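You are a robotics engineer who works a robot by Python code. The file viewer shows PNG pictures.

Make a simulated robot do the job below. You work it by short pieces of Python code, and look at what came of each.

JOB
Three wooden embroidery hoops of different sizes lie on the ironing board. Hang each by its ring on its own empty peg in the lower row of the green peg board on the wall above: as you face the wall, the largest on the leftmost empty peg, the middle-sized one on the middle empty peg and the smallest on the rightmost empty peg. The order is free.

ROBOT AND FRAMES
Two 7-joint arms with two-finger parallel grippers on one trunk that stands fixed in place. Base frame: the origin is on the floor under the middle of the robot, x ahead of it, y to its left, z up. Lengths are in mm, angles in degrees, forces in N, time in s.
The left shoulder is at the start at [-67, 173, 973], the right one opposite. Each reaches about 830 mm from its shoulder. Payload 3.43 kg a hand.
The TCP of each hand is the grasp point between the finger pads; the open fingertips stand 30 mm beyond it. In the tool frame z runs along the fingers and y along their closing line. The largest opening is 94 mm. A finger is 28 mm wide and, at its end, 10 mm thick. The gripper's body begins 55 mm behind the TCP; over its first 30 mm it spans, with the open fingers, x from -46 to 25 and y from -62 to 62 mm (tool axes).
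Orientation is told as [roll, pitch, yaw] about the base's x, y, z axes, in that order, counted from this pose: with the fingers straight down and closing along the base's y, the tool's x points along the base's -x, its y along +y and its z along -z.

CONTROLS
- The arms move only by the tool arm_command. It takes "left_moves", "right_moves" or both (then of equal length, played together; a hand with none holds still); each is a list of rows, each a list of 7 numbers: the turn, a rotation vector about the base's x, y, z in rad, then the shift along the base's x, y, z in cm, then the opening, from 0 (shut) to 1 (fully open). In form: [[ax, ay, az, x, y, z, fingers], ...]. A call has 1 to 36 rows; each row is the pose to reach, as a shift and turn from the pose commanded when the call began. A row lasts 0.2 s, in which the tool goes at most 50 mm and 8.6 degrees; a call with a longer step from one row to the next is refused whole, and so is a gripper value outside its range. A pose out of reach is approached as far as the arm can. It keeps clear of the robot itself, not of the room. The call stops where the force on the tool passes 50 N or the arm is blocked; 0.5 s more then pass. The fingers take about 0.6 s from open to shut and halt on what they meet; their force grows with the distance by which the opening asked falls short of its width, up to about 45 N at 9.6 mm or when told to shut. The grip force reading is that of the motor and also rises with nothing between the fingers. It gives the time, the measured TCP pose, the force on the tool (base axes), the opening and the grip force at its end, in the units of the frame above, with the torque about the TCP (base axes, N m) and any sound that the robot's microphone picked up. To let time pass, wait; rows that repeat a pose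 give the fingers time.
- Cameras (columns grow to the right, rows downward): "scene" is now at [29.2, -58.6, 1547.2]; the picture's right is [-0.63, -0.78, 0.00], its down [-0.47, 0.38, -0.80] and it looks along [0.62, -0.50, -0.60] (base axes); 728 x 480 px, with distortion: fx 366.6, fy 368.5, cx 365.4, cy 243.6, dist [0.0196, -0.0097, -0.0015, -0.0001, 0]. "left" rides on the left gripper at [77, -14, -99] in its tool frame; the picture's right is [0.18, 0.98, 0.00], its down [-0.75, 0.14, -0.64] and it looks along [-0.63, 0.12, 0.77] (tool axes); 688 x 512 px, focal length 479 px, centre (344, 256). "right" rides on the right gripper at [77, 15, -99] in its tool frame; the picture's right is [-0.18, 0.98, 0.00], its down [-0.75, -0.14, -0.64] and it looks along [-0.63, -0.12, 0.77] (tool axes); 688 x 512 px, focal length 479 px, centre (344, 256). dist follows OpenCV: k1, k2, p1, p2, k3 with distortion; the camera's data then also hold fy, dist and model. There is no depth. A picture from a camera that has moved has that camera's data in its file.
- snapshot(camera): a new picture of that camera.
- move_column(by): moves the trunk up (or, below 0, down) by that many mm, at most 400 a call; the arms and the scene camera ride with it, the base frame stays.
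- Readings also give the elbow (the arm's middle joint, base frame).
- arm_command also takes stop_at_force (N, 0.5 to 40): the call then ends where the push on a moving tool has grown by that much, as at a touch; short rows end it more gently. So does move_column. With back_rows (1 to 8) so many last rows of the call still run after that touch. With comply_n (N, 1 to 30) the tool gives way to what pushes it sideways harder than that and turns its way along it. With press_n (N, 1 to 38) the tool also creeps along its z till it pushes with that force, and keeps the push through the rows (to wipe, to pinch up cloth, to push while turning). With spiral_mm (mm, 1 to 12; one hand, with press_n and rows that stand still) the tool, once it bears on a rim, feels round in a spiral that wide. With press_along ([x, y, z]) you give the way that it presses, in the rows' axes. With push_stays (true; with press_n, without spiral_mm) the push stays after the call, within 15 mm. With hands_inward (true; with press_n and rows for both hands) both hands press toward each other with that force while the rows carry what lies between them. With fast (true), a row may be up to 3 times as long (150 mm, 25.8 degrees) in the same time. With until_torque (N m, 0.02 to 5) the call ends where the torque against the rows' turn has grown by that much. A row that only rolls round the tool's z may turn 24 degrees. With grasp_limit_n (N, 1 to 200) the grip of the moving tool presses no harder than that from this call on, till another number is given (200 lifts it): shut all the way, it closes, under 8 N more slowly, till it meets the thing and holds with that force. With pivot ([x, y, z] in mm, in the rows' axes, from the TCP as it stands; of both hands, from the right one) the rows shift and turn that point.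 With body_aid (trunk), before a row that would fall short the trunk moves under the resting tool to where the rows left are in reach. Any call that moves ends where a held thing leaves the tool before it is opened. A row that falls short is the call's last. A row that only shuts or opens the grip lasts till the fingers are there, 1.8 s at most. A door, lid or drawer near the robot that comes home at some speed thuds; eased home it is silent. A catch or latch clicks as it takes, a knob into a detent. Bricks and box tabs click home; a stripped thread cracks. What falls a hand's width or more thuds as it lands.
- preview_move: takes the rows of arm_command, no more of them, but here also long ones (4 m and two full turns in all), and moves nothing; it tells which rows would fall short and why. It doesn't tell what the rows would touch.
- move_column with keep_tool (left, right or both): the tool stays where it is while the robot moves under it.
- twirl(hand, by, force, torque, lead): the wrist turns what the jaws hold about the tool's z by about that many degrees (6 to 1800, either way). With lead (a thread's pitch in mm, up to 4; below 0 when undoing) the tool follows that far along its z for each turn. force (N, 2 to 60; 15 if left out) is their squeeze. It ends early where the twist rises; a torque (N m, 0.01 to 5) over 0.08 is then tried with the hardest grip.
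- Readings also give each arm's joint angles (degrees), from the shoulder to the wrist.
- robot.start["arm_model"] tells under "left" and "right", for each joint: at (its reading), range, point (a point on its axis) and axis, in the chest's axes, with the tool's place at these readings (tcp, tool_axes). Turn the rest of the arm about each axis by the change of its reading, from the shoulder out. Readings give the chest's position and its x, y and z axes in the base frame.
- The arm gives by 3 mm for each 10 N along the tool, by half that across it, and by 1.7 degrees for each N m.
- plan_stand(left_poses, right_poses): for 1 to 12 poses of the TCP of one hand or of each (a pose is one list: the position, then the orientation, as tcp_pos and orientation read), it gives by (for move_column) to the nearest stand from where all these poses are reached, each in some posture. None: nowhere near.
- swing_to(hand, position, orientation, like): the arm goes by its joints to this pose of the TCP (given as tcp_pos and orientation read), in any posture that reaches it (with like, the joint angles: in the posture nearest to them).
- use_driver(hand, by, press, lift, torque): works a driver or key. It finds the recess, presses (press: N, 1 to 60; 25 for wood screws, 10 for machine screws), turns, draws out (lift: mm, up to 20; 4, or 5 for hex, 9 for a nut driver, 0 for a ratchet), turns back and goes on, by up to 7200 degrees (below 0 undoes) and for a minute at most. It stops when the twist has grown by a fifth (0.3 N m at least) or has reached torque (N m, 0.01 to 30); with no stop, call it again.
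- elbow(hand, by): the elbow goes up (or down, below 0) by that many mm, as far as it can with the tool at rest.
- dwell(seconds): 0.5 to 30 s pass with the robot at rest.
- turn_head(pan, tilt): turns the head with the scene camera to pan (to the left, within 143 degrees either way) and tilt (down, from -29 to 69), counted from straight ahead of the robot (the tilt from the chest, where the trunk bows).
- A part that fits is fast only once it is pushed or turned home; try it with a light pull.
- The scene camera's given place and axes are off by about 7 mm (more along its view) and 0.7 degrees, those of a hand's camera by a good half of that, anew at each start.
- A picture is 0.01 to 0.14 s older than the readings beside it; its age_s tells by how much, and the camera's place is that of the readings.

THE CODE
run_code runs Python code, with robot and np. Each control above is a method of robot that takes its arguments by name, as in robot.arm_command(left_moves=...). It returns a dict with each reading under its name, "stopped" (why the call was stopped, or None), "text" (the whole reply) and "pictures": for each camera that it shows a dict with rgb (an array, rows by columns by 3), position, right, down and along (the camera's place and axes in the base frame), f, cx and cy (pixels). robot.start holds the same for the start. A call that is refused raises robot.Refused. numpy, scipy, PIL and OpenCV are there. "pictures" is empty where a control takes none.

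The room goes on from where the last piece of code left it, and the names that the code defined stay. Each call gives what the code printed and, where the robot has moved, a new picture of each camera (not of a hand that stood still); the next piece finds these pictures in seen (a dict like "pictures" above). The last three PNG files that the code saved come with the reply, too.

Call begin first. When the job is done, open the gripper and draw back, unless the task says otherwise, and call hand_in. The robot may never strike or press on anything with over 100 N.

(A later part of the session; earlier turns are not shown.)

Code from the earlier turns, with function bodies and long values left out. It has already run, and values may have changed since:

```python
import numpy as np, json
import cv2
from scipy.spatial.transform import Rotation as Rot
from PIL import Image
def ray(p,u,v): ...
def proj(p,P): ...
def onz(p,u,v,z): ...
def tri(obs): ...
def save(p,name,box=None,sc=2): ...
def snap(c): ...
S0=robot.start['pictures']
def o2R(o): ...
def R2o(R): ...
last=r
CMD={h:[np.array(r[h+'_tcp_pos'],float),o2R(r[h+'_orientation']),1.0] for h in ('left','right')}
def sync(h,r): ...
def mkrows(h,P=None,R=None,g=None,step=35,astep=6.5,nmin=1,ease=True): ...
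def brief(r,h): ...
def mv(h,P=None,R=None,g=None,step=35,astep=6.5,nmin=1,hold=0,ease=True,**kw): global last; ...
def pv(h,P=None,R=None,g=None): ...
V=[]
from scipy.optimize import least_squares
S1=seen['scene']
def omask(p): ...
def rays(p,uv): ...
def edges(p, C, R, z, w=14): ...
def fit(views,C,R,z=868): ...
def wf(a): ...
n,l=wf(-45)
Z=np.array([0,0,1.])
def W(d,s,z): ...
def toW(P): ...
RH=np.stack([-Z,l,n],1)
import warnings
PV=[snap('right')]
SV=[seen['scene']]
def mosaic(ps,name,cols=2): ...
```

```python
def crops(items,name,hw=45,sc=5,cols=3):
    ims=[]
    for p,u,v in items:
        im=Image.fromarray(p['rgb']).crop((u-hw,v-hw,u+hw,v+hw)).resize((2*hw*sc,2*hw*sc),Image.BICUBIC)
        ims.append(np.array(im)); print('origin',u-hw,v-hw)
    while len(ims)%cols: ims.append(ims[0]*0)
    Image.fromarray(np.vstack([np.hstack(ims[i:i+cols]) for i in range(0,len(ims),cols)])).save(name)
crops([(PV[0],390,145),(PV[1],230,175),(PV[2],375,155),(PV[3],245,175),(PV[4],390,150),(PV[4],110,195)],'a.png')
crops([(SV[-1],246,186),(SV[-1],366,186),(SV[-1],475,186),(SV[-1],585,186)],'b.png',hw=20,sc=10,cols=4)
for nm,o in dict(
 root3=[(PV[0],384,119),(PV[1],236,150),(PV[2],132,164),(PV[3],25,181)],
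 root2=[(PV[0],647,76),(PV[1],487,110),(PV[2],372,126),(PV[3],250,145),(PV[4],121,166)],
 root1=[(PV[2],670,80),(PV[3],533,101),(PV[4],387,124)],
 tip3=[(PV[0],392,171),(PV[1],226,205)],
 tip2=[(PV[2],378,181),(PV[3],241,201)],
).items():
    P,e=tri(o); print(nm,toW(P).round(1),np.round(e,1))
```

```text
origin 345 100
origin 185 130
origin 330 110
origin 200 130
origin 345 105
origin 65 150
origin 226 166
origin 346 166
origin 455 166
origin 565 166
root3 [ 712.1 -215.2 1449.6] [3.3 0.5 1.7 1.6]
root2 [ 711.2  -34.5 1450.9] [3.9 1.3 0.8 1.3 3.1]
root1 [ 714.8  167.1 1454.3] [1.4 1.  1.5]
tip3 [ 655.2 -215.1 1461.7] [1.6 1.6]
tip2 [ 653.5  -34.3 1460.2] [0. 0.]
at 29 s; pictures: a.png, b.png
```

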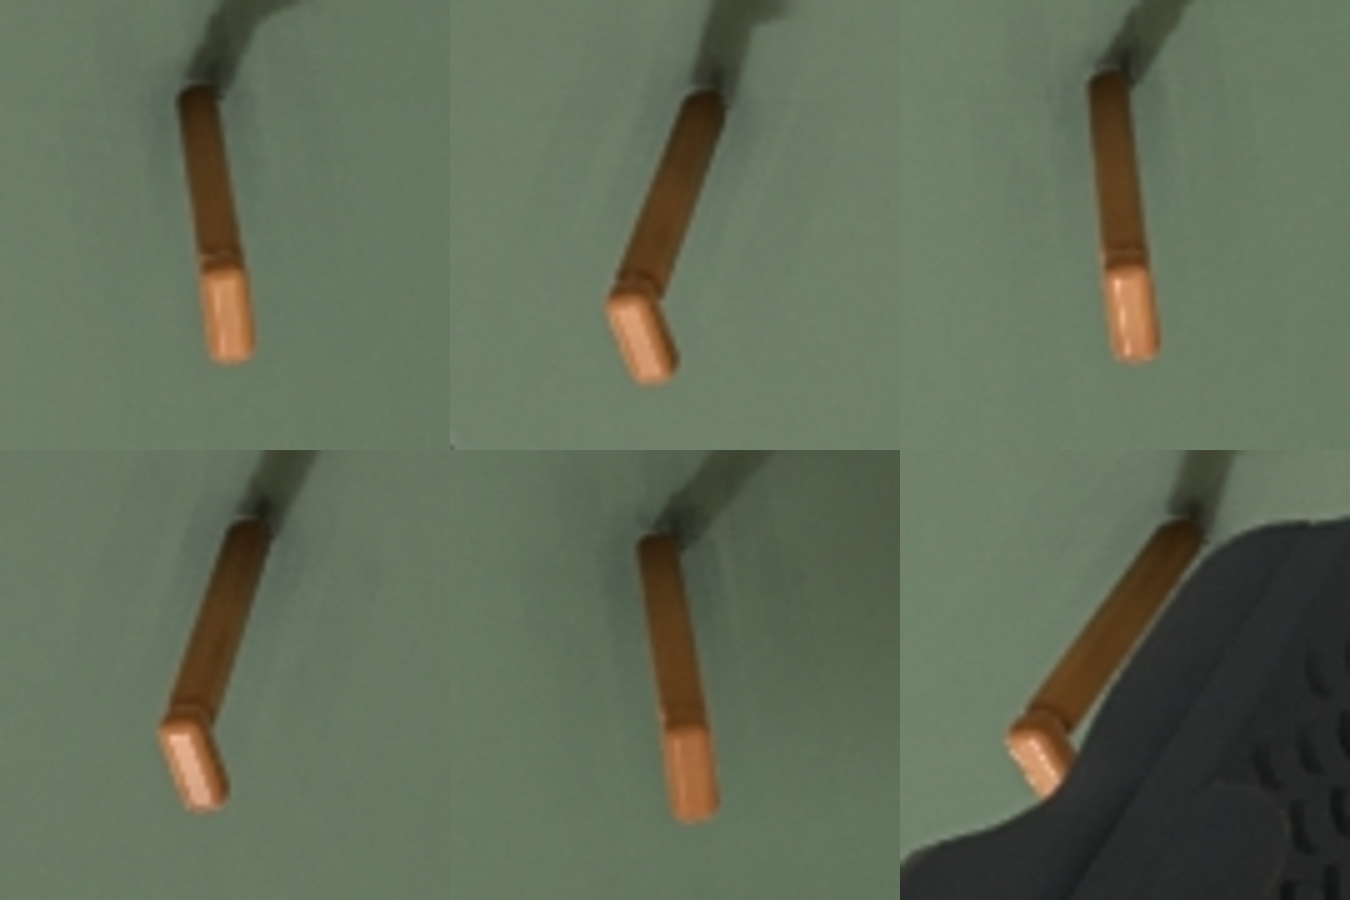

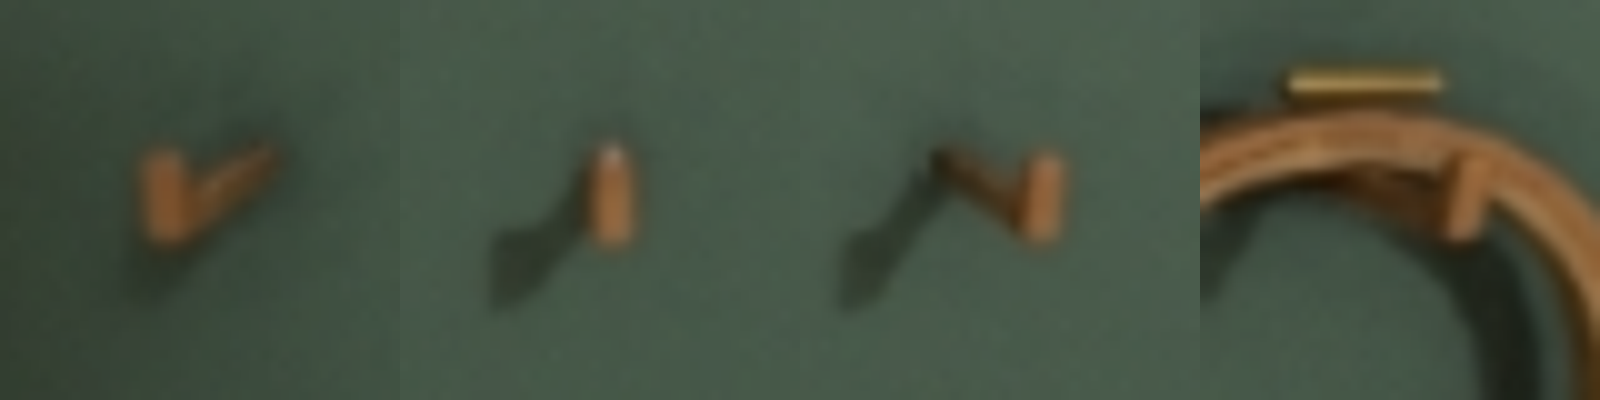

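```python
sc=SV[-1]
OBS={
 'root3':[(PV[0],384.6,119.6),(PV[1],236,150.4),(PV[2],132,164),(PV[3],25,181),(sc,469.5,181.8)],
 'top3':[(PV[0],391.6,172.2),(PV[1],226.4,206.4),(sc,479.8,182)],
 'cor3':[(PV[0],389.6,153.6),(PV[1],221,189.4),(sc,479,190.6)],
 'root2':[(PV[0],647,76),(PV[1],487,110),(PV[2],371.6,126.4),(PV[3],250,146.2),(PV[4],121.4,166.4)],
 'top2':[(PV[2],377.4,182),(PV[3],241.6,201.8),(sc,367.2,181.7)],
 'cor2':[(PV[2],375.4,163.4),(PV[3],236.6,184.4),(PV[4],90.4,206.6),(sc,367.2,190.6)],
 'root1':[(PV[2],670,80),(PV[3],533,101),(PV[4],386.4,124.2),(sc,252.8,181.8)],
 'top1':[(PV[4],394.4,179.2),(sc,242.2,181.5)],
 'cor1':[(PV[4],392.2,160.4),(sc,242.7,190.5)],
}
def corr(p,x):
    M=np.stack([p['right'],p['down'],p['along']],1)
    M2=M@Rot.from_rotvec(np.radians(x[3:6])).as_matrix()
    q=dict(p); q['position']=p['position']+M@x[:3]; q['right'],q['down'],q['along']=M2.T; return q
names=list(OBS)
P0=np.array([tri(OBS[k])[0] for k in names])
for k,P in zip(names,P0): print(k,toW(P).round(1),np.round(tri(OBS[k])[1],1))
def res(x):
    out=[x[:3]/2.5,x[3:6]/0.3,x[6:9]/5,x[9:12]/0.5]
    for i,k in enumerate(names):
        for p,u,v in OBS[k]:
            q=corr(p,x[6:12] if 'dist' in p else x[:6])
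            out.append((proj(q,x[12+3*i:15+3*i])[0]-[u-.5,v-.5])/1.0)
    return np.concatenate(out)
s=least_squares(res,np.r_[np.zeros(12),P0.ravel()],loss='soft_l1')
print(s.x[:12].round(2),np.abs(s.fun[12:]).max())
for i,k in enumerate(names): print(k,toW(s.x[12+3*i:15+3*i]).round(1))
XH,XS=s.x[:6],s.x[6:12]
```

```text
root3 [ 716.3 -216.3 1452.4] [3.3 0.5 3.1 3.  3.6]
top3 [ 659.5 -215.7 1465.3] [1.5 2.  1.1]
cor3 [ 659.3 -215.2 1451.6] [1.3 1.4 0.5]
root2 [ 711.2  -34.6 1451.2] [3.6 1.1 0.8 0.7 3.1]
top2 [ 660.4  -35.  1465.4] [0.3 1.7 1.8]
cor2 [ 658.5  -34.8 1450.2] [0.5 0.2 2.7 2.3]
root1 [ 715.7  167.5 1454.9] [1.1 1.  2.  0.7]
top1 [ 659.8  166.9 1465.9] [0.9 0.9]
cor1 [ 658.6  167.3 1451.6] [1.1 1.1]
[ 0.01  0.17  0.25  0.05  0.63 -0.74 -0.32  1.41 -0.04 -0.23  0.02 -0.12] 1.8901045961241607
root3 [ 713.3 -212.8 1452.2]
top3 [ 656.2 -212.9 1463.7]
cor3 [ 656.8 -212.5 1450.6]
root2 [ 711.8  -32.  1451.1]
top2 [ 657.1  -32.5 1463.4]
cor2 [ 655.9  -31.9 1449.5]
root1 [ 714.3  169.  1451.8]
top1 [ 657.2  168.5 1463.3]
cor1 [ 655.8  168.6 1449. ]
at 29 s; pictures: none, as the robot has not moved
```

```python
def cc(p): return corr(p,XS if 'dist' in p else XH)
HL=fit([cc(p) for p in [S1,S0['right'],V[0],V[1]]],[385,-225],86,z=878)
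HM=fit([cc(p) for p in [S1,S0['right'],V[1],V[2]]],[237,-374],71,z=878)
HS=fit([cc(p) for p in [V[2],S1]],[113,-504],57,z=878)
for H in (HL,HM,HS): print(toW(H[:3]).round(1))
# clamps
print(toW(onz(cc(V[0]),621/1.5,360/1.5,873)),toW(onz(cc(S1),245,273,873)))
print(toW(onz(cc(V[1]),619/1.5,295/1.5,873)),toW(onz(cc(S0['right']),169,29,873)))
print(toW(onz(cc(V[2]),404,178,873)))
RG=o2R([0,0,45])
pv('right',W(500,110,1100),RG)
```

```text
[90, 78, 79, 44] [ 383.9 -223.8  892.1   81.8   91.1    8.8] 1.14
[90, 29, 70, 45] [ 238.  -370.8  886.6   66.9   76.8    8.7] 2.58
[69, 90] [ 111.3 -501.4  880.2   52.7   62.6    6. ] 1.43
[429.7 113.2 892.1]
[430.4 -93.9 886.6]
[ 433.2 -275.9  880.2]
[432.81626887 219.99885334 873.        ] [419.98771942 213.2761083  873.        ]
[433.43866082  -7.99937511 873.        ] [434.79247788 -19.99561038 873.        ]
[ 436.71350159 -205.44291064  873.        ]
right hand would fall short: row 18, 19, 20, 21 (row 18: joint 1 at its end (1 is at the shoulder); short by 15.0 mm and 6.0 degrees; another posture of the arm reaches the last pose; with body_aid the robot looks for a place from which the rows are in reach)
at 29 s; pictures: scene
```

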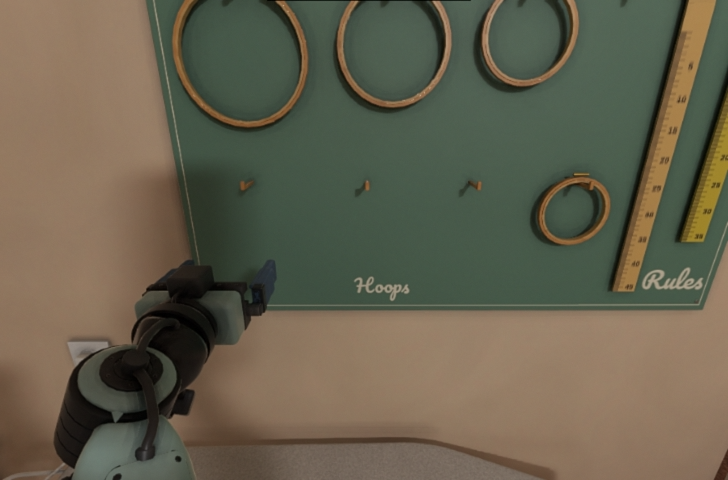

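```python
AM=robot.start['arm_model']
def fk(h,q,r=None):
    r=r or last; m=AM[h]
    Cp=np.array(r['chest position']); Ca=np.array(r['chest axes']).T
    R=np.eye(3); t=np.zeros(3); pts=[]
    for i in range(7):
        p=np.array(m['point'][i]); a=np.array(m['axis'][i]); a=a/np.linalg.norm(a)
        pts.append(Cp+Ca@(R@p+t))
        Ri=Rot.from_rotvec(a*np.radians(q[i]-m['at'][i])).as_matrix()
        t=R@(p-Ri@p)+t; R=R@Ri
    return Cp+Ca@(R@np.array(m['tcp'])+t), Ca@R@np.array(m['tool_axes']).T, np.array(pts)
q=last['right_joint angles']; P,R,pts=fk('right',q); print(P,last['right_tcp_pos'],(R-RH).round(2),pts.round())
def ik(h,P,R,q0,wq=0.02):
    rg=np.array(AM[h]['range'])
    def f(q):
        p,Rr,_=fk(h,q)
        return np.r_[p-P,Rot.from_matrix(Rr@R.T).as_rotvec()*300,(q-np.array(q0))*wq]
    s=least_squares(f,np.clip(q0,rg[:,0]+1,rg[:,1]-1),bounds=(rg[:,0],rg[:,1]))
    return s.x,np.linalg.norm(s.fun[:6])
qn=[28.8,-3.2,39,87,-19,89,-12]
for nm,Pp,Rr in (('gL',W(516,112,1050),RG),('gL',W(516,112,905),RG),('gM',W(502,-96,905),RG),('gS',W(492,-277,905),RG),('hL',W(655,82,1385),RH),('hM',W(655,-104,1400),RH),('hS',W(655,-270,1410),RH)):
    qq,e=ik('right',Pp,Rr,qn); print(nm,qq.round(),round(e,1),fk('right',qq)[2][3].round())
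def pvs(h,poses):
    p0,Rc,g=CMD[h]; rows=[]
    for P,R in poses: rows.append([*map(float,Rot.from_matrix(R@Rc.T).as_rotvec()),*map(float,(np.array(P)-p0)/10),g])
    r=robot.preview_move(**{h+'_moves':rows}); print(r['text']); return r
pvs('right',[(W(480,-150,1350),RH),(W(450,-150,1100),RG),(W(516,112,1050),RG),(W(516,112,905),RG)])
```

```text
[ 453.16709011 -241.12218158 1379.08189533] [452.6, -240.8, 1378.3] [[-0.  0. -0.]
 [-0. -0. -0.]
 [-0. -0. -0.]] [[ -91. -119.  827.]
 [ -67. -173.  973.]
 [ -47. -139. 1062.]
 [  33.  -70. 1264.]
 [ 116.  -67. 1322.]
 [ 308.  -96. 1379.]
 [ 358. -146. 1379.]]
gL [ 14.  30.  34.  49. -38.  99. -40.] 0.0 [ 154. -289. 1181.]
gL [ 24.  31.  34.  73. -39.  75. -34.] 0.0 [ 151. -320. 1163.]
gM [ 52.   7.  27. 100. -20.  58. -64.] 0.0 [  36. -325. 1241.]
gS [  66.    3.   10.  100.   -4.   55. -101.] 0.0 [   6. -324. 1251.]
hL [  -4.   21.   19.   36. -100.   53.   55.] 0.0 [ 124. -252. 1223.]
hM [ 46.  -5.  31.  60. -66.  28.  48.] 0.0 [-1.000e+00 -2.750e+02  1.274e+03]
hS [ 43.  -6.  -7.  54.  22.  23. -26.] 0.0 [ -21. -287. 1273.]
every row is in reach
at 29 s; pictures: scene
```

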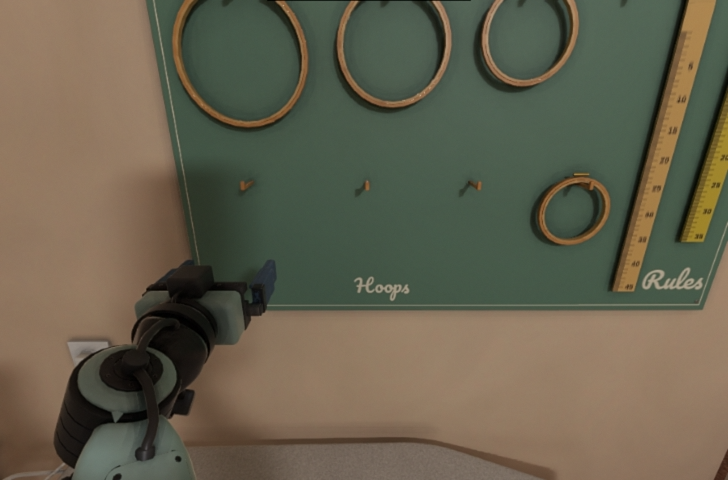

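```python
mv('right',W(480,-150,1350),RH)
mv('right',W(450,-150,1100),RG)
robot.turn_head(pan=-40,tilt=50)
```

```text
right t 31.7 pos [232.8, -446.0, 1347.8] ori [-110.1, -89.8, 65.2] F [-0.6, -0.2, 0.2] T [-0.04, 0.02, 0.07] w 94.0 gf 0.1 q [45.9, -42.7, 13.5, 107.1, -59.4, 10.1, 57.1] elb [-145.8, -125.8, 1281.8] stop None
    ["right joints allow a turn about the tool's z of: [200.0, -240.0]"]
right t 36.3 pos [212.3, -426.1, 1098.0] ori [-0.2, -0.3, 44.9] F [-0.2, -0.8, -0.1] T [0.03, 0.01, 0.0] w 94.0 gf 0.0 q [-30.5, -17.2, -38.8, 86.5, -28.7, 93.0, -59.9] elb [-69.3, -332.6, 1256.7] stop None
    ["right joints allow a turn about the tool's z of: [240.0, -130.0]"]
at 38 s; pictures: scene, right
```

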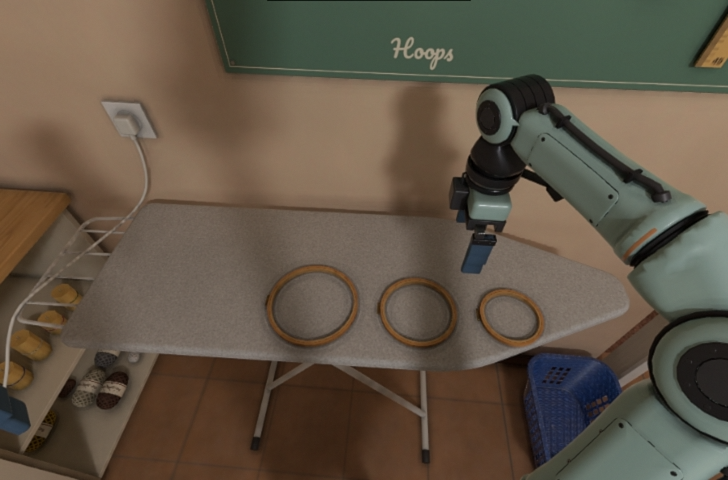

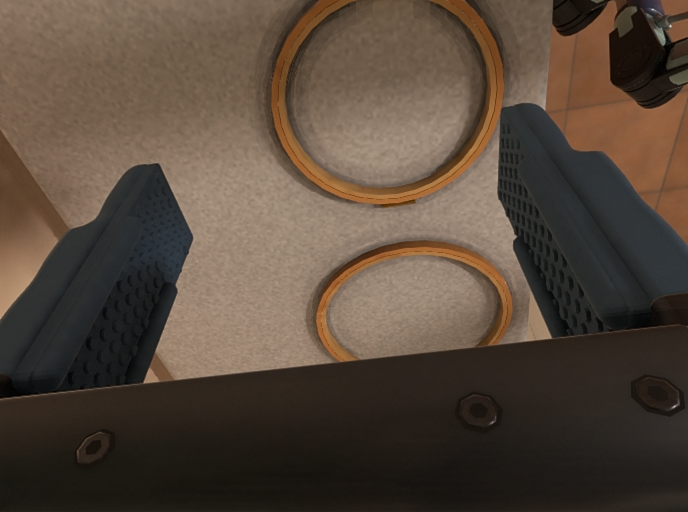

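```python
V.append(seen['right']); S2=seen['scene']
mv('right',W(470,60,1060),RG); V.append(snap('right'))
mv('right',W(516,112,970),RG,g=0.5); V.append(snap('right'))
HL=fit([S0['right'],V[0],V[1],V[3],V[4],V[5]],[384,-225],86,z=885); print(toW(HL[:3]))
HL=fit([V[3],V[4],V[5]],[384,-225],86,z=885); print(toW(HL[:3]))
```

```text
right t 39.9 pos [375.7, -292.6, 1060.3] ori [-0.2, -0.1, 44.8] F [0.4, 0.5, 0.4] T [-0.03, -0.02, 0.01] w 94.0 gf 0.0 q [-30.3, 13.2, -37.2, 72.5, -10.9, 85.3, -52.0] elb [76.2, -246.4, 1251.2] stop None
    ["right joints allow a turn about the tool's z of: [270.0, -120.0]"]
right t 41.6 pos [443.6, -286.9, 970.1] ori [-0.2, -0.1, 44.8] F [1.0, 0.3, -0.9] T [-0.02, -0.01, -0.04] w 47.2 gf 0.0 q [-21.3, 29.6, -38.4, 65.3, 0.4, 76.9, -57.6] elb [150.7, -222.4, 1206.5] stop None
    ["right joints allow a turn about the tool's z of: [260.0, -120.0]"]
[78, 80, 44, 60, 47, 22] [ 384.7 -227.8  894.6   81.7   90.6    8.5] 1.23
[433.11441282 110.9747837  894.61002686]
[60, 47, 22] [ 386.6 -228.5  895.5   80.8   89.9    8.4] 0.69
[434.959615   111.83878303 895.50564878]
at 42 s; pictures: scene, right
```

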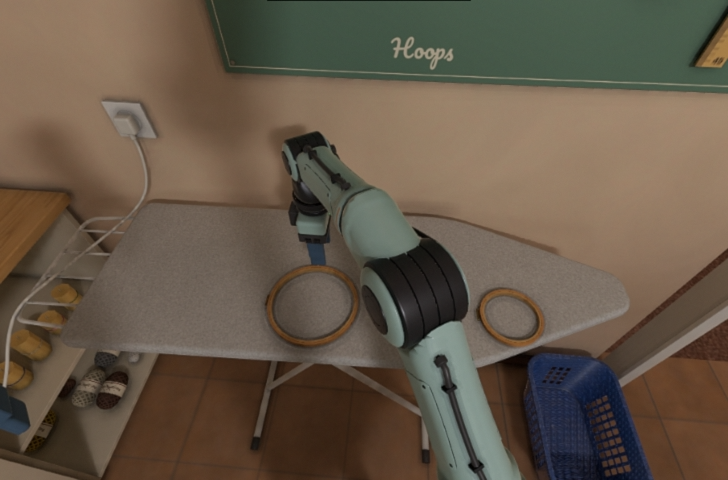

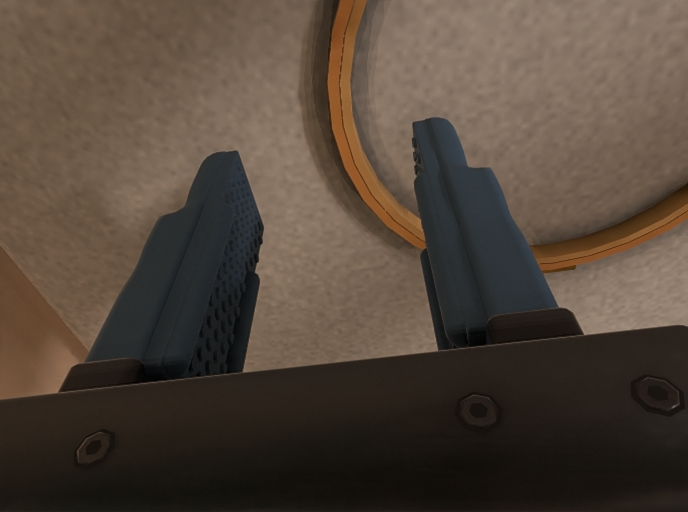

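```python
mv('right',W(519.5,112,935),RG,step=15); V.append(snap('right')); save(V[-1],'a.png',sc=1)
mv('right',W(519.5,112,903),RG,step=2,ease=False,stop_at_force=3)
print(toW(last['right_tcp_pos']))
```

```text
right t 43.0 pos [446.6, -289.1, 936.2] ori [-0.2, -0.2, 44.8] F [-0.5, -0.6, 0.1] T [0.02, 0.0, -0.02] w 47.2 gf 0.0 q [-19.7, 31.2, -37.6, 68.7, 1.1, 71.7, -58.2] elb [161.9, -219.7, 1199.1] stop None
    ["right joints allow a turn about the tool's z of: [260.0, -120.0]"]
!! off by 7.0 0.2
right t 46.6 pos [445.6, -287.7, 909.9] ori [-0.1, -0.1, 44.8] F [1.1, -1.0, 0.0] T [0.01, 0.02, 0.0] w 47.1 gf 0.1 q [-18.6, 32.3, -36.9, 71.6, 1.5, 67.6, -58.4] elb [164.3, -220.9, 1194.0] stop stopped in row 16 (right hand): the force on the tool changed by as much as was asked; the commanded pose now lies on the row's line, as far along as the tool got
    ["right joints allow a turn about the tool's z of: [260.0, -130.0]", "stopped in row 16 (right hand): the force on the tool changed by as much as was asked; the commanded pose now lies on the row's line, as far along as the tool got"]
[518.52140264 111.65216075 909.9       ]
at 47 s; pictures: scene, right, a.png
```

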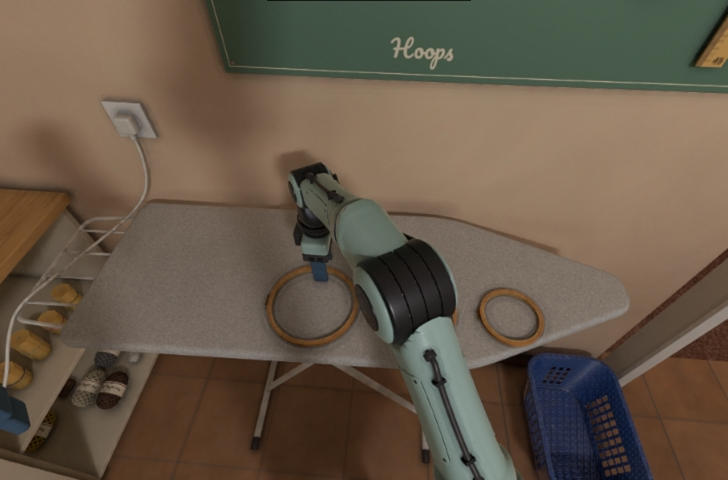

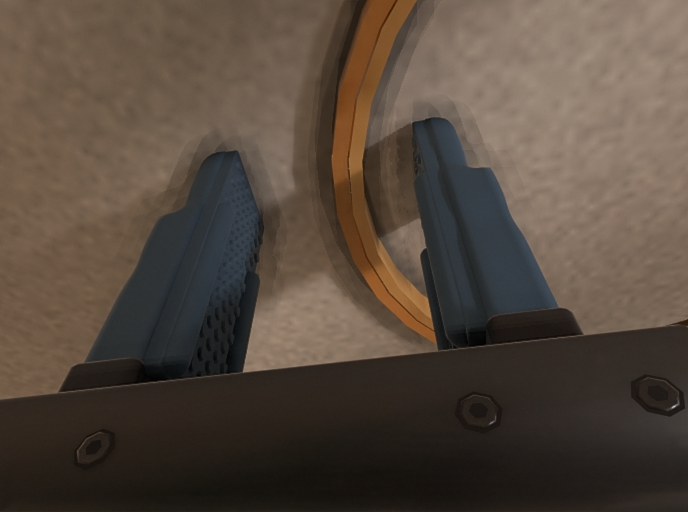

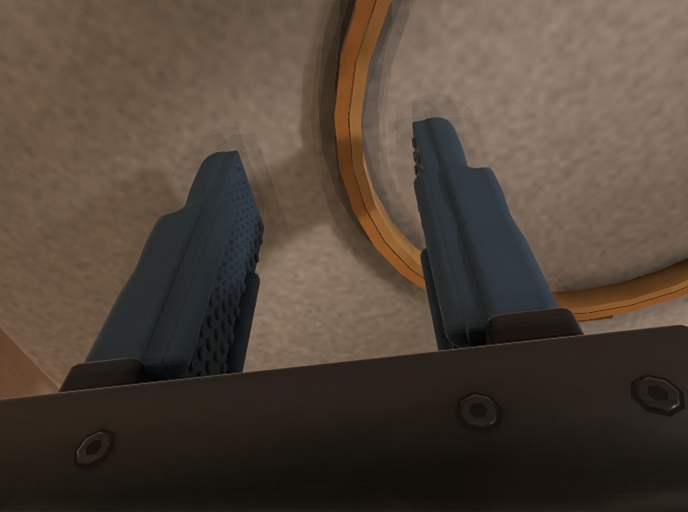

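```python
mv('right',W(516,112,911),RG,step=2)
mv('right',g=0.0,hold=1,grasp_limit_n=35)
G1=snap('right'); save(G1,'a.png',sc=1)
mv('right',W(516,112,960),RG,step=10,hold=2)
```

```text
right t 47.4 pos [445.1, -288.1, 909.8] ori [-0.1, -0.2, 45.2] F [-0.7, -0.7, 0.2] T [0.01, -0.01, 0.02] w 47.2 gf 0.1 q [-18.8, 32.0, -36.9, 72.0, 1.3, 67.4, -58.6] elb [161.8, -222.9, 1197.7] stop None
    ["right joints allow a turn about the tool's z of: [260.0, -130.0]"]
right t 49.2 pos [445.0, -288.1, 909.9] ori [-0.1, -0.1, 45.3] F [0.2, 0.0, -0.3] T [-0.03, 0.04, 0.02] w 9.9 gf 34.8 q [-18.8, 32.0, -36.9, 72.0, 1.2, 67.5, -58.6] elb [161.8, -222.9, 1197.7] stop None
    ["right joints allow a turn about the tool's z of: [260.0, -130.0]"]
right t 51.1 pos [446.1, -287.3, 959.9] ori [0.3, 0.0, 45.3] F [-0.2, 0.2, -0.4] T [-0.02, -0.03, -0.03] w 9.9 gf 35.0 q [-19.8, 30.2, -36.7, 65.7, 0.1, 75.9, -57.8] elb [158.3, -219.9, 1204.0] stop None
    ["right joints allow a turn about the tool's z of: [260.0, -120.0]"]
at 51 s; pictures: scene, right, a.png
```

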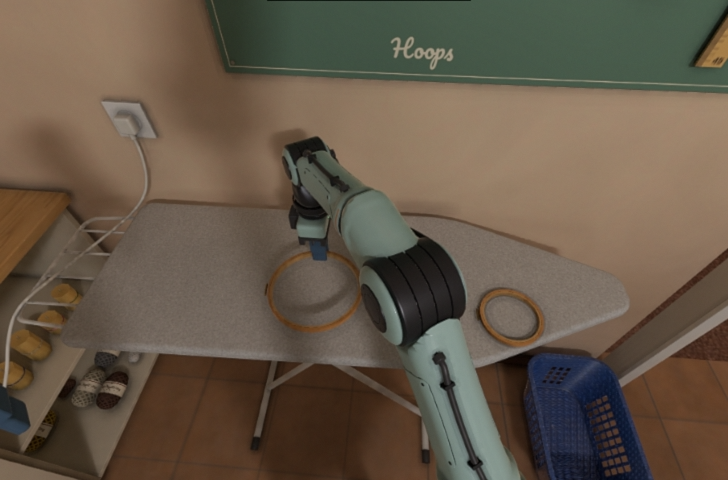

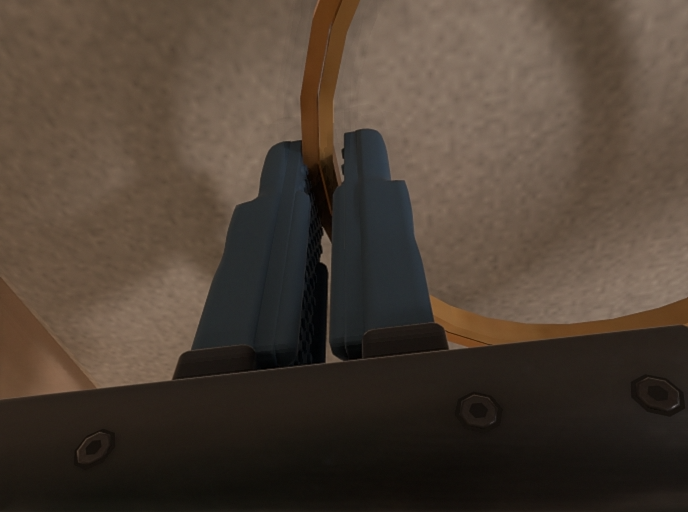

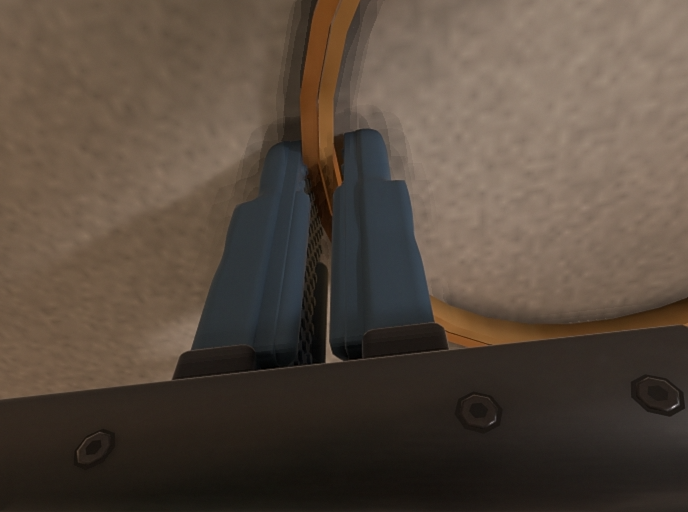

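```python
sync('right',last)
mv('right',W(500,60,1100),RG,step=25)
pvs('right',[(W(520,60,1380),RH),(W(560,82,1405),RH),(W(660,82,1405),RH),(W(660,82,1370),RH),(W(560,82,1370),RH)])
```

```text
right t 53.4 pos [394.5, -309.4, 1099.5] ori [0.0, 0.1, 45.0] F [0.5, 0.0, -0.7] T [0.02, 0.0, 0.03] w 9.9 gf 35.3 q [-23.9, 20.0, -37.1, 54.1, -6.0, 96.5, -58.1] elb [111.3, -240.5, 1237.0] stop None
    ["right joints allow a turn about the tool's z of: [260.0, -120.0]"]
right hand would fall short: row 3 (row 3: the arm is stretched; short by 7.0 mm and 0.0 degrees; another posture of the arm reaches the last pose; with body_aid the robot looks for a place from which the rows are in reach)
at 53 s; pictures: scene, right
```

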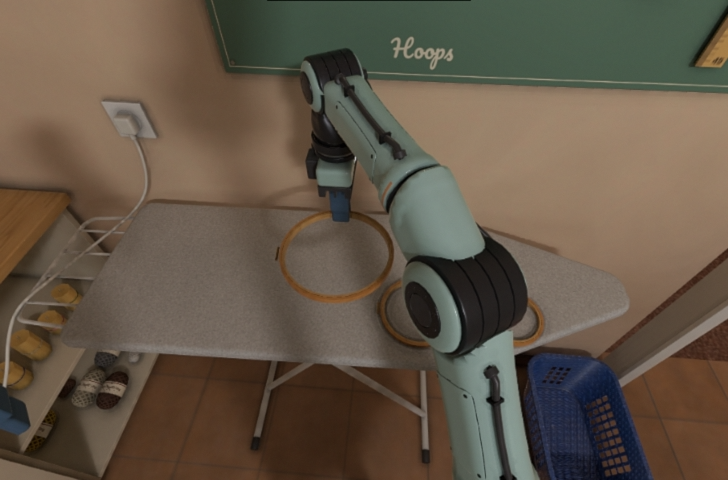

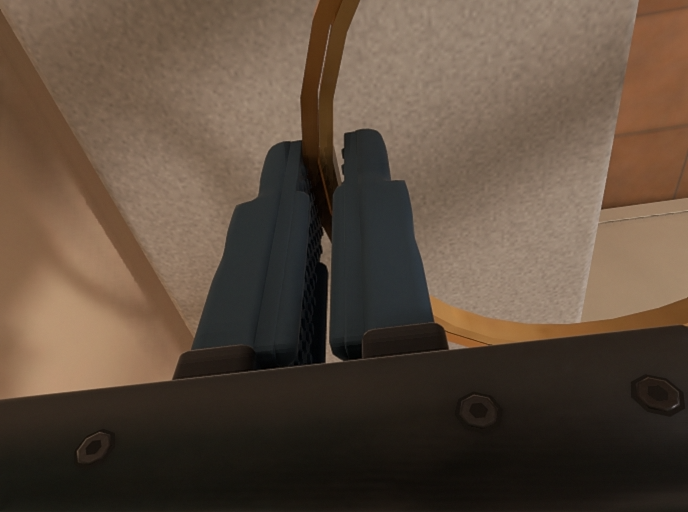

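```python
oH=[0,-90,-45]
print((o2R(oH)-RH).round(3))
r=robot.plan_stand(right_poses=[[*map(float,W(665,82,1405)),*oH],[*map(float,W(665,82,1370)),*oH],[*map(float,W(680,82,1420)),*oH]]); print(r['text'])
print(last['trunk travel left (down, up)'],last['chest position'],last['chest axes'])
```

```text
[[-0.  0. -0.]
 [ 0. -0.  0.]
 [ 0.  0. -0.]]
by: None
[-252.0, 84.0] [-96.6, 0.4, 977.8] [[0.9867, 0.0, -0.1625], [0.0, 1.0, 0.0], [0.1625, 0.0, 0.9867]]
at 53 s; pictures: scene
```

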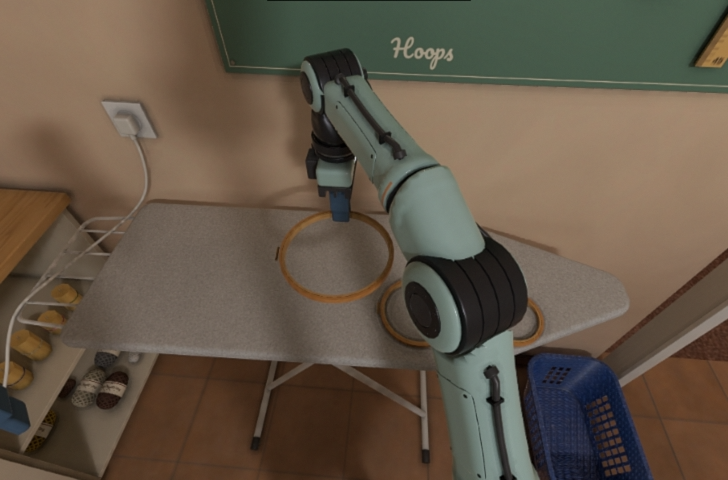

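```python
for ps in ([(660,82,1405),(660,82,1372)],[(655,82,1395),(655,82,1372)],[(665,82,1400)],[(670,82,1410)]):
    r=robot.plan_stand(right_poses=[[*map(float,W(*p)),*oH] for p in ps]); print(ps,r['text'])
def Rh(roll=0,yaw=0,pitch=0):
    return Rot.from_rotvec(np.radians(yaw)*Z).as_matrix()@Rot.from_rotvec(np.radians(pitch)*l).as_matrix()@Rot.from_rotvec(np.radians(roll)*n).as_matrix()@RH
sh=fk('right',last['right_joint angles'])[2][1]; print(toW(sh))
for a in (0,-15,-30,-45,-60,-90,15,30):
    R=Rh(a); C=W(685,168,1400); P=C-R@np.array([0,87,25])
    qq,e=ik('right',P,R,last['right_joint angles']); pts=fk('right',qq)[2]
    print(a,toW(P).round(),qq.round(),round(e,1),np.linalg.norm(pts[5]-pts[1]).round())
```

```text
[(660, 82, 1405), (660, 82, 1372)] by: None
[(655, 82, 1395), (655, 82, 1372)] by: None
[(665, 82, 1400)] by: None
[(670, 82, 1410)] by: None
[  74.95247503 -169.70800637  972.92513842]
0 [ 660.   81. 1400.] [-21.  34. -62.  12. -21.  47.  33.] 0.2 624.0
-15 [ 660.   84. 1423.] [-23.  33. -61.  13. -23.  46.  18.] 14.9 624.0
-30 [ 660.   93. 1444.] [-24.  32. -59.  13. -26.  45.   3.] 31.0 624.0
-45 [ 660.  106. 1462.] [-26.  32. -58.  13. -29.  45. -11.] 47.1 624.0
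-60 [ 660.  124. 1475.] [-27.  33. -54.  13. -35.  45. -25.] 62.4 624.0
-90 [ 660.  168. 1487.] [-28.  35. -49.  13. -43.  44. -51.] 86.7 624.0
15 [ 660.   84. 1377.] [-41.  37. -96.  37.  -1.  32.  48.] 0.0 610.0
30 [ 660.   93. 1356.] [ -43.   44. -109.   45.   17.   28.   56.] 0.0 600.0
at 53 s; pictures: scene
```

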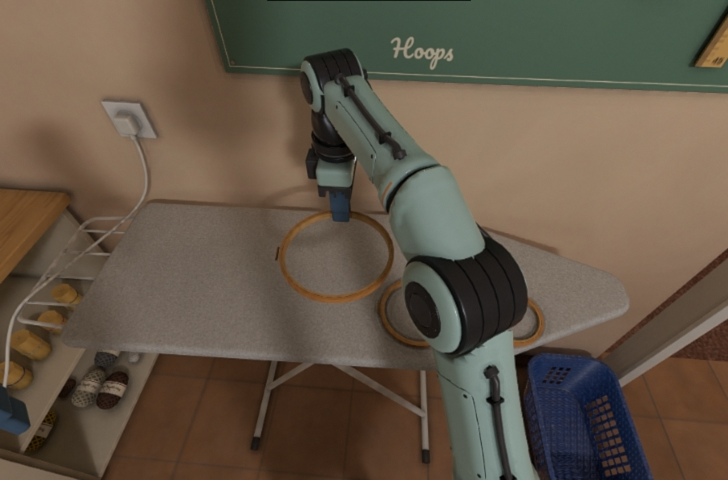

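```python
pvs('right',[(W(520,60,1360),RH),(W(580,83,1375),Rh(15)),(W(662,84,1375),Rh(15)),(W(662,81,1372),RH),(W(560,82,1370),RH)])
robot.turn_head(pan=-35,tilt=20)
mv('right',W(520,60,1360),RH,step=25,astep=4.5)
```

```text
every row is in reach
right t 60.9 pos [408.5, -324.4, 1360.6] ori [-22.1, -89.7, -22.9] F [0.4, 0.1, -0.2] T [-0.05, 0.05, -0.02] w 9.9 gf 35.1 q [-39.8, -3.7, -10.3, 83.4, -108.6, 69.2, 78.1] elb [-3.8, -278.7, 1274.4] stop None
    ["right joints allow a turn about the tool's z of: [90.0, -250.0]"]
at 61 s; pictures: scene, right
```

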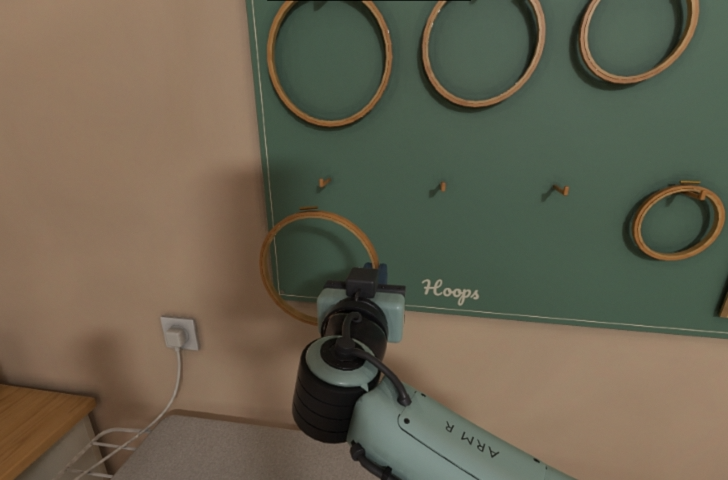

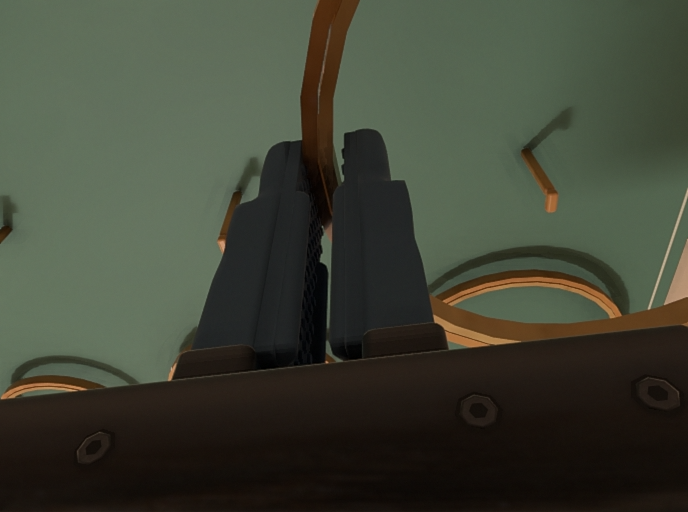

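```python
PEG={1:168,2:-33,3:-213}
def hoop_pts(r,cy,R,zt,cx=0):
    P=np.array(r['right_tcp_pos']); Rr=o2R(r['right_orientation'])
    th=np.radians(np.arange(0,360,4))
    return P+np.stack([cx+R*np.cos(th),cy+R*np.sin(th),zt+0*th],1)@Rr.T
def overlay(p,name,curves,box=None,sc=2):
    im=Image.fromarray(p['rgb']); box=box or (0,0,im.width,im.height); im=im.crop(box)
    a=np.array(im.resize((int(im.width*sc),int(im.height*sc)),Image.BICUBIC))
    for pts,col in curves:
        for u,v in proj(p,pts):
            if abs(u)<3000 and abs(v)<3000: cv2.circle(a,(int((u+.5-box[0])*sc),int((v+.5-box[1])*sc)),1,col,-1)
    Image.fromarray(a).save(name)
def pegpts(k):
    s=PEG[k]; return np.array([W(d,s,1453) for d in np.arange(660,714,4)]+[W(660,s,z) for z in np.arange(1450,1466,3)])
def check(k,Ri,Ro,cy,box):
    cs=[(hoop_pts(last,cy,Ri,19),(255,0,0)),(hoop_pts(last,cy,Ro,19),(255,0,0)),(hoop_pts(last,cy,Ri,30),(0,0,255)),(pegpts(k),(255,255,0))]
    a=snap('scene'); b=snap('right')
    overlay(a,'a.png',cs,box,4); overlay(b,'b.png',cs,None,1.5); return a,b
mv('right',W(600,84,1375),Rh(15),step=15,astep=3)
_=check(1,81.5,91,87,(220,130,460,340))
```

```text
right t 63.0 pos [482.5, -363.7, 1374.1] ori [89.7, -74.9, -135.1] F [0.9, -0.1, -0.9] T [0.02, 0.02, 0.01] w 9.9 gf 34.9 q [-31.3, 9.8, -15.8, 59.9, -98.2, 54.8, 85.6] elb [61.1, -243.8, 1259.3] stop None
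    ["right joints allow a turn about the tool's z of: [80.0, -250.0]"]
at 63 s; pictures: scene, right, a.png, b.png
```

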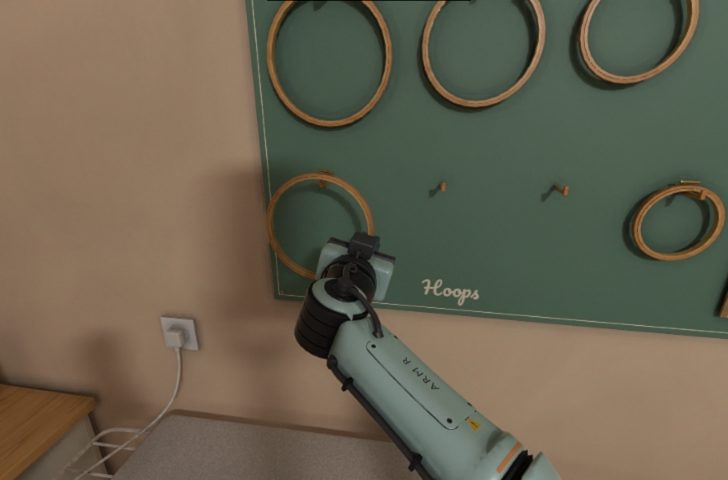

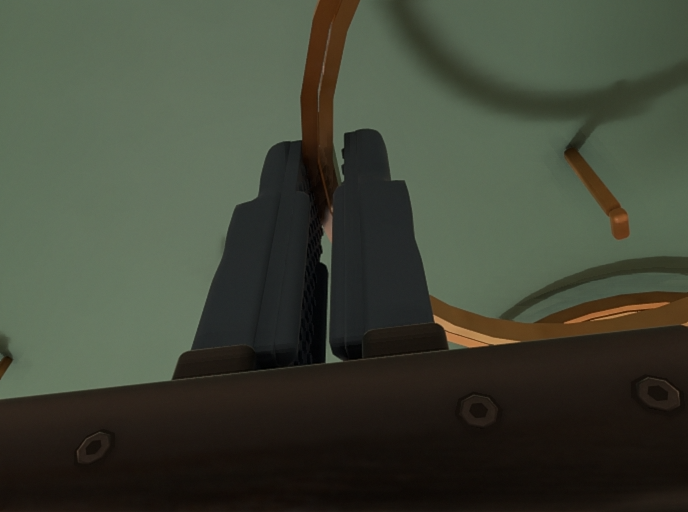

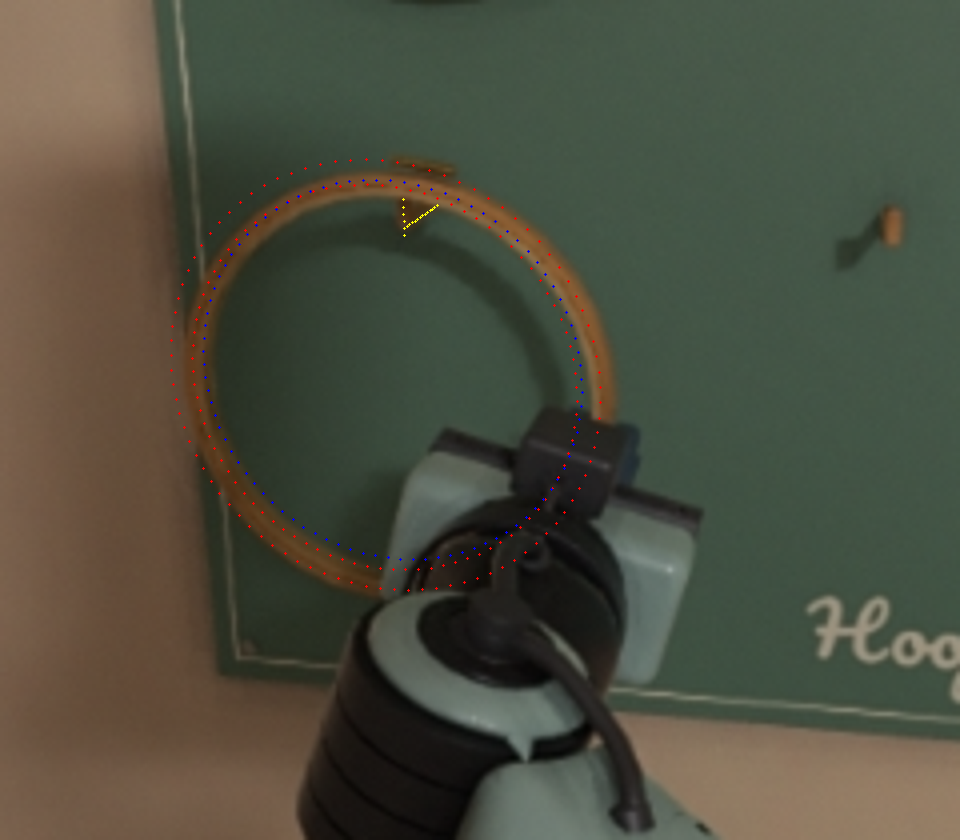

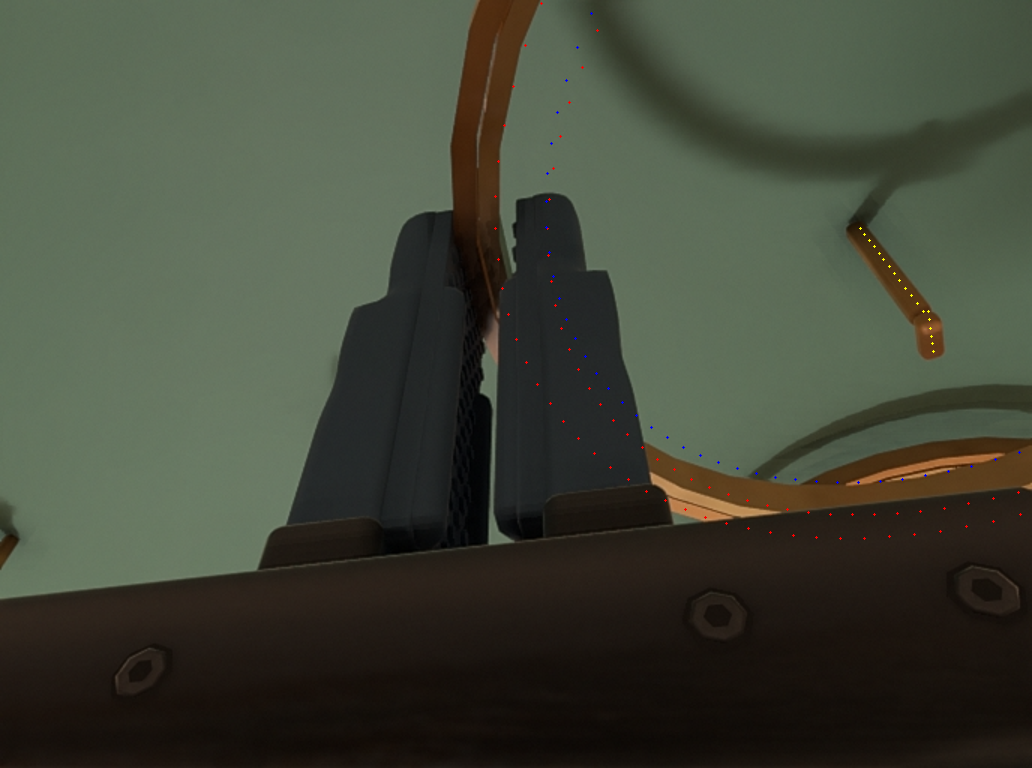

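```python
pvs('right',[(W(600,87,1377),Rh(17)),(W(660,87,1377),Rh(17))])
mv('right',W(605,87,1377),Rh(17),step=5)
mv('right',W(635,87,1377),Rh(17),step=4,ease=False,stop_at_force=3)
_=check(1,81.5,91,86,(220,130,460,340))
```

```text
every row is in reach
right t 63.7 pos [487.3, -364.9, 1376.9] ori [90.2, -72.9, -135.6] F [0.0, 0.5, -0.8] T [-0.01, 0.03, 0.01] w 9.9 gf 35.0 q [-30.5, 11.2, -15.9, 57.6, -97.1, 54.0, 86.7] elb [67.5, -244.2, 1257.8] stop None
    ["right joints allow a turn about the tool's z of: [80.0, -260.0]"]
right t 65.8 pos [509.1, -386.1, 1375.2] ori [90.2, -72.9, -135.6] F [0.5, 0.2, -0.1] T [-0.02, 0.03, 0.07] w 9.9 gf 35.6 q [-25.2, 16.4, -16.4, 48.1, -90.5, 49.5, 81.8] elb [93.9, -235.2, 1247.4] stop None
    ["right joints allow a turn about the tool's z of: [90.0, -250.0]"]
at 66 s; pictures: scene, right, a.png, b.png
```

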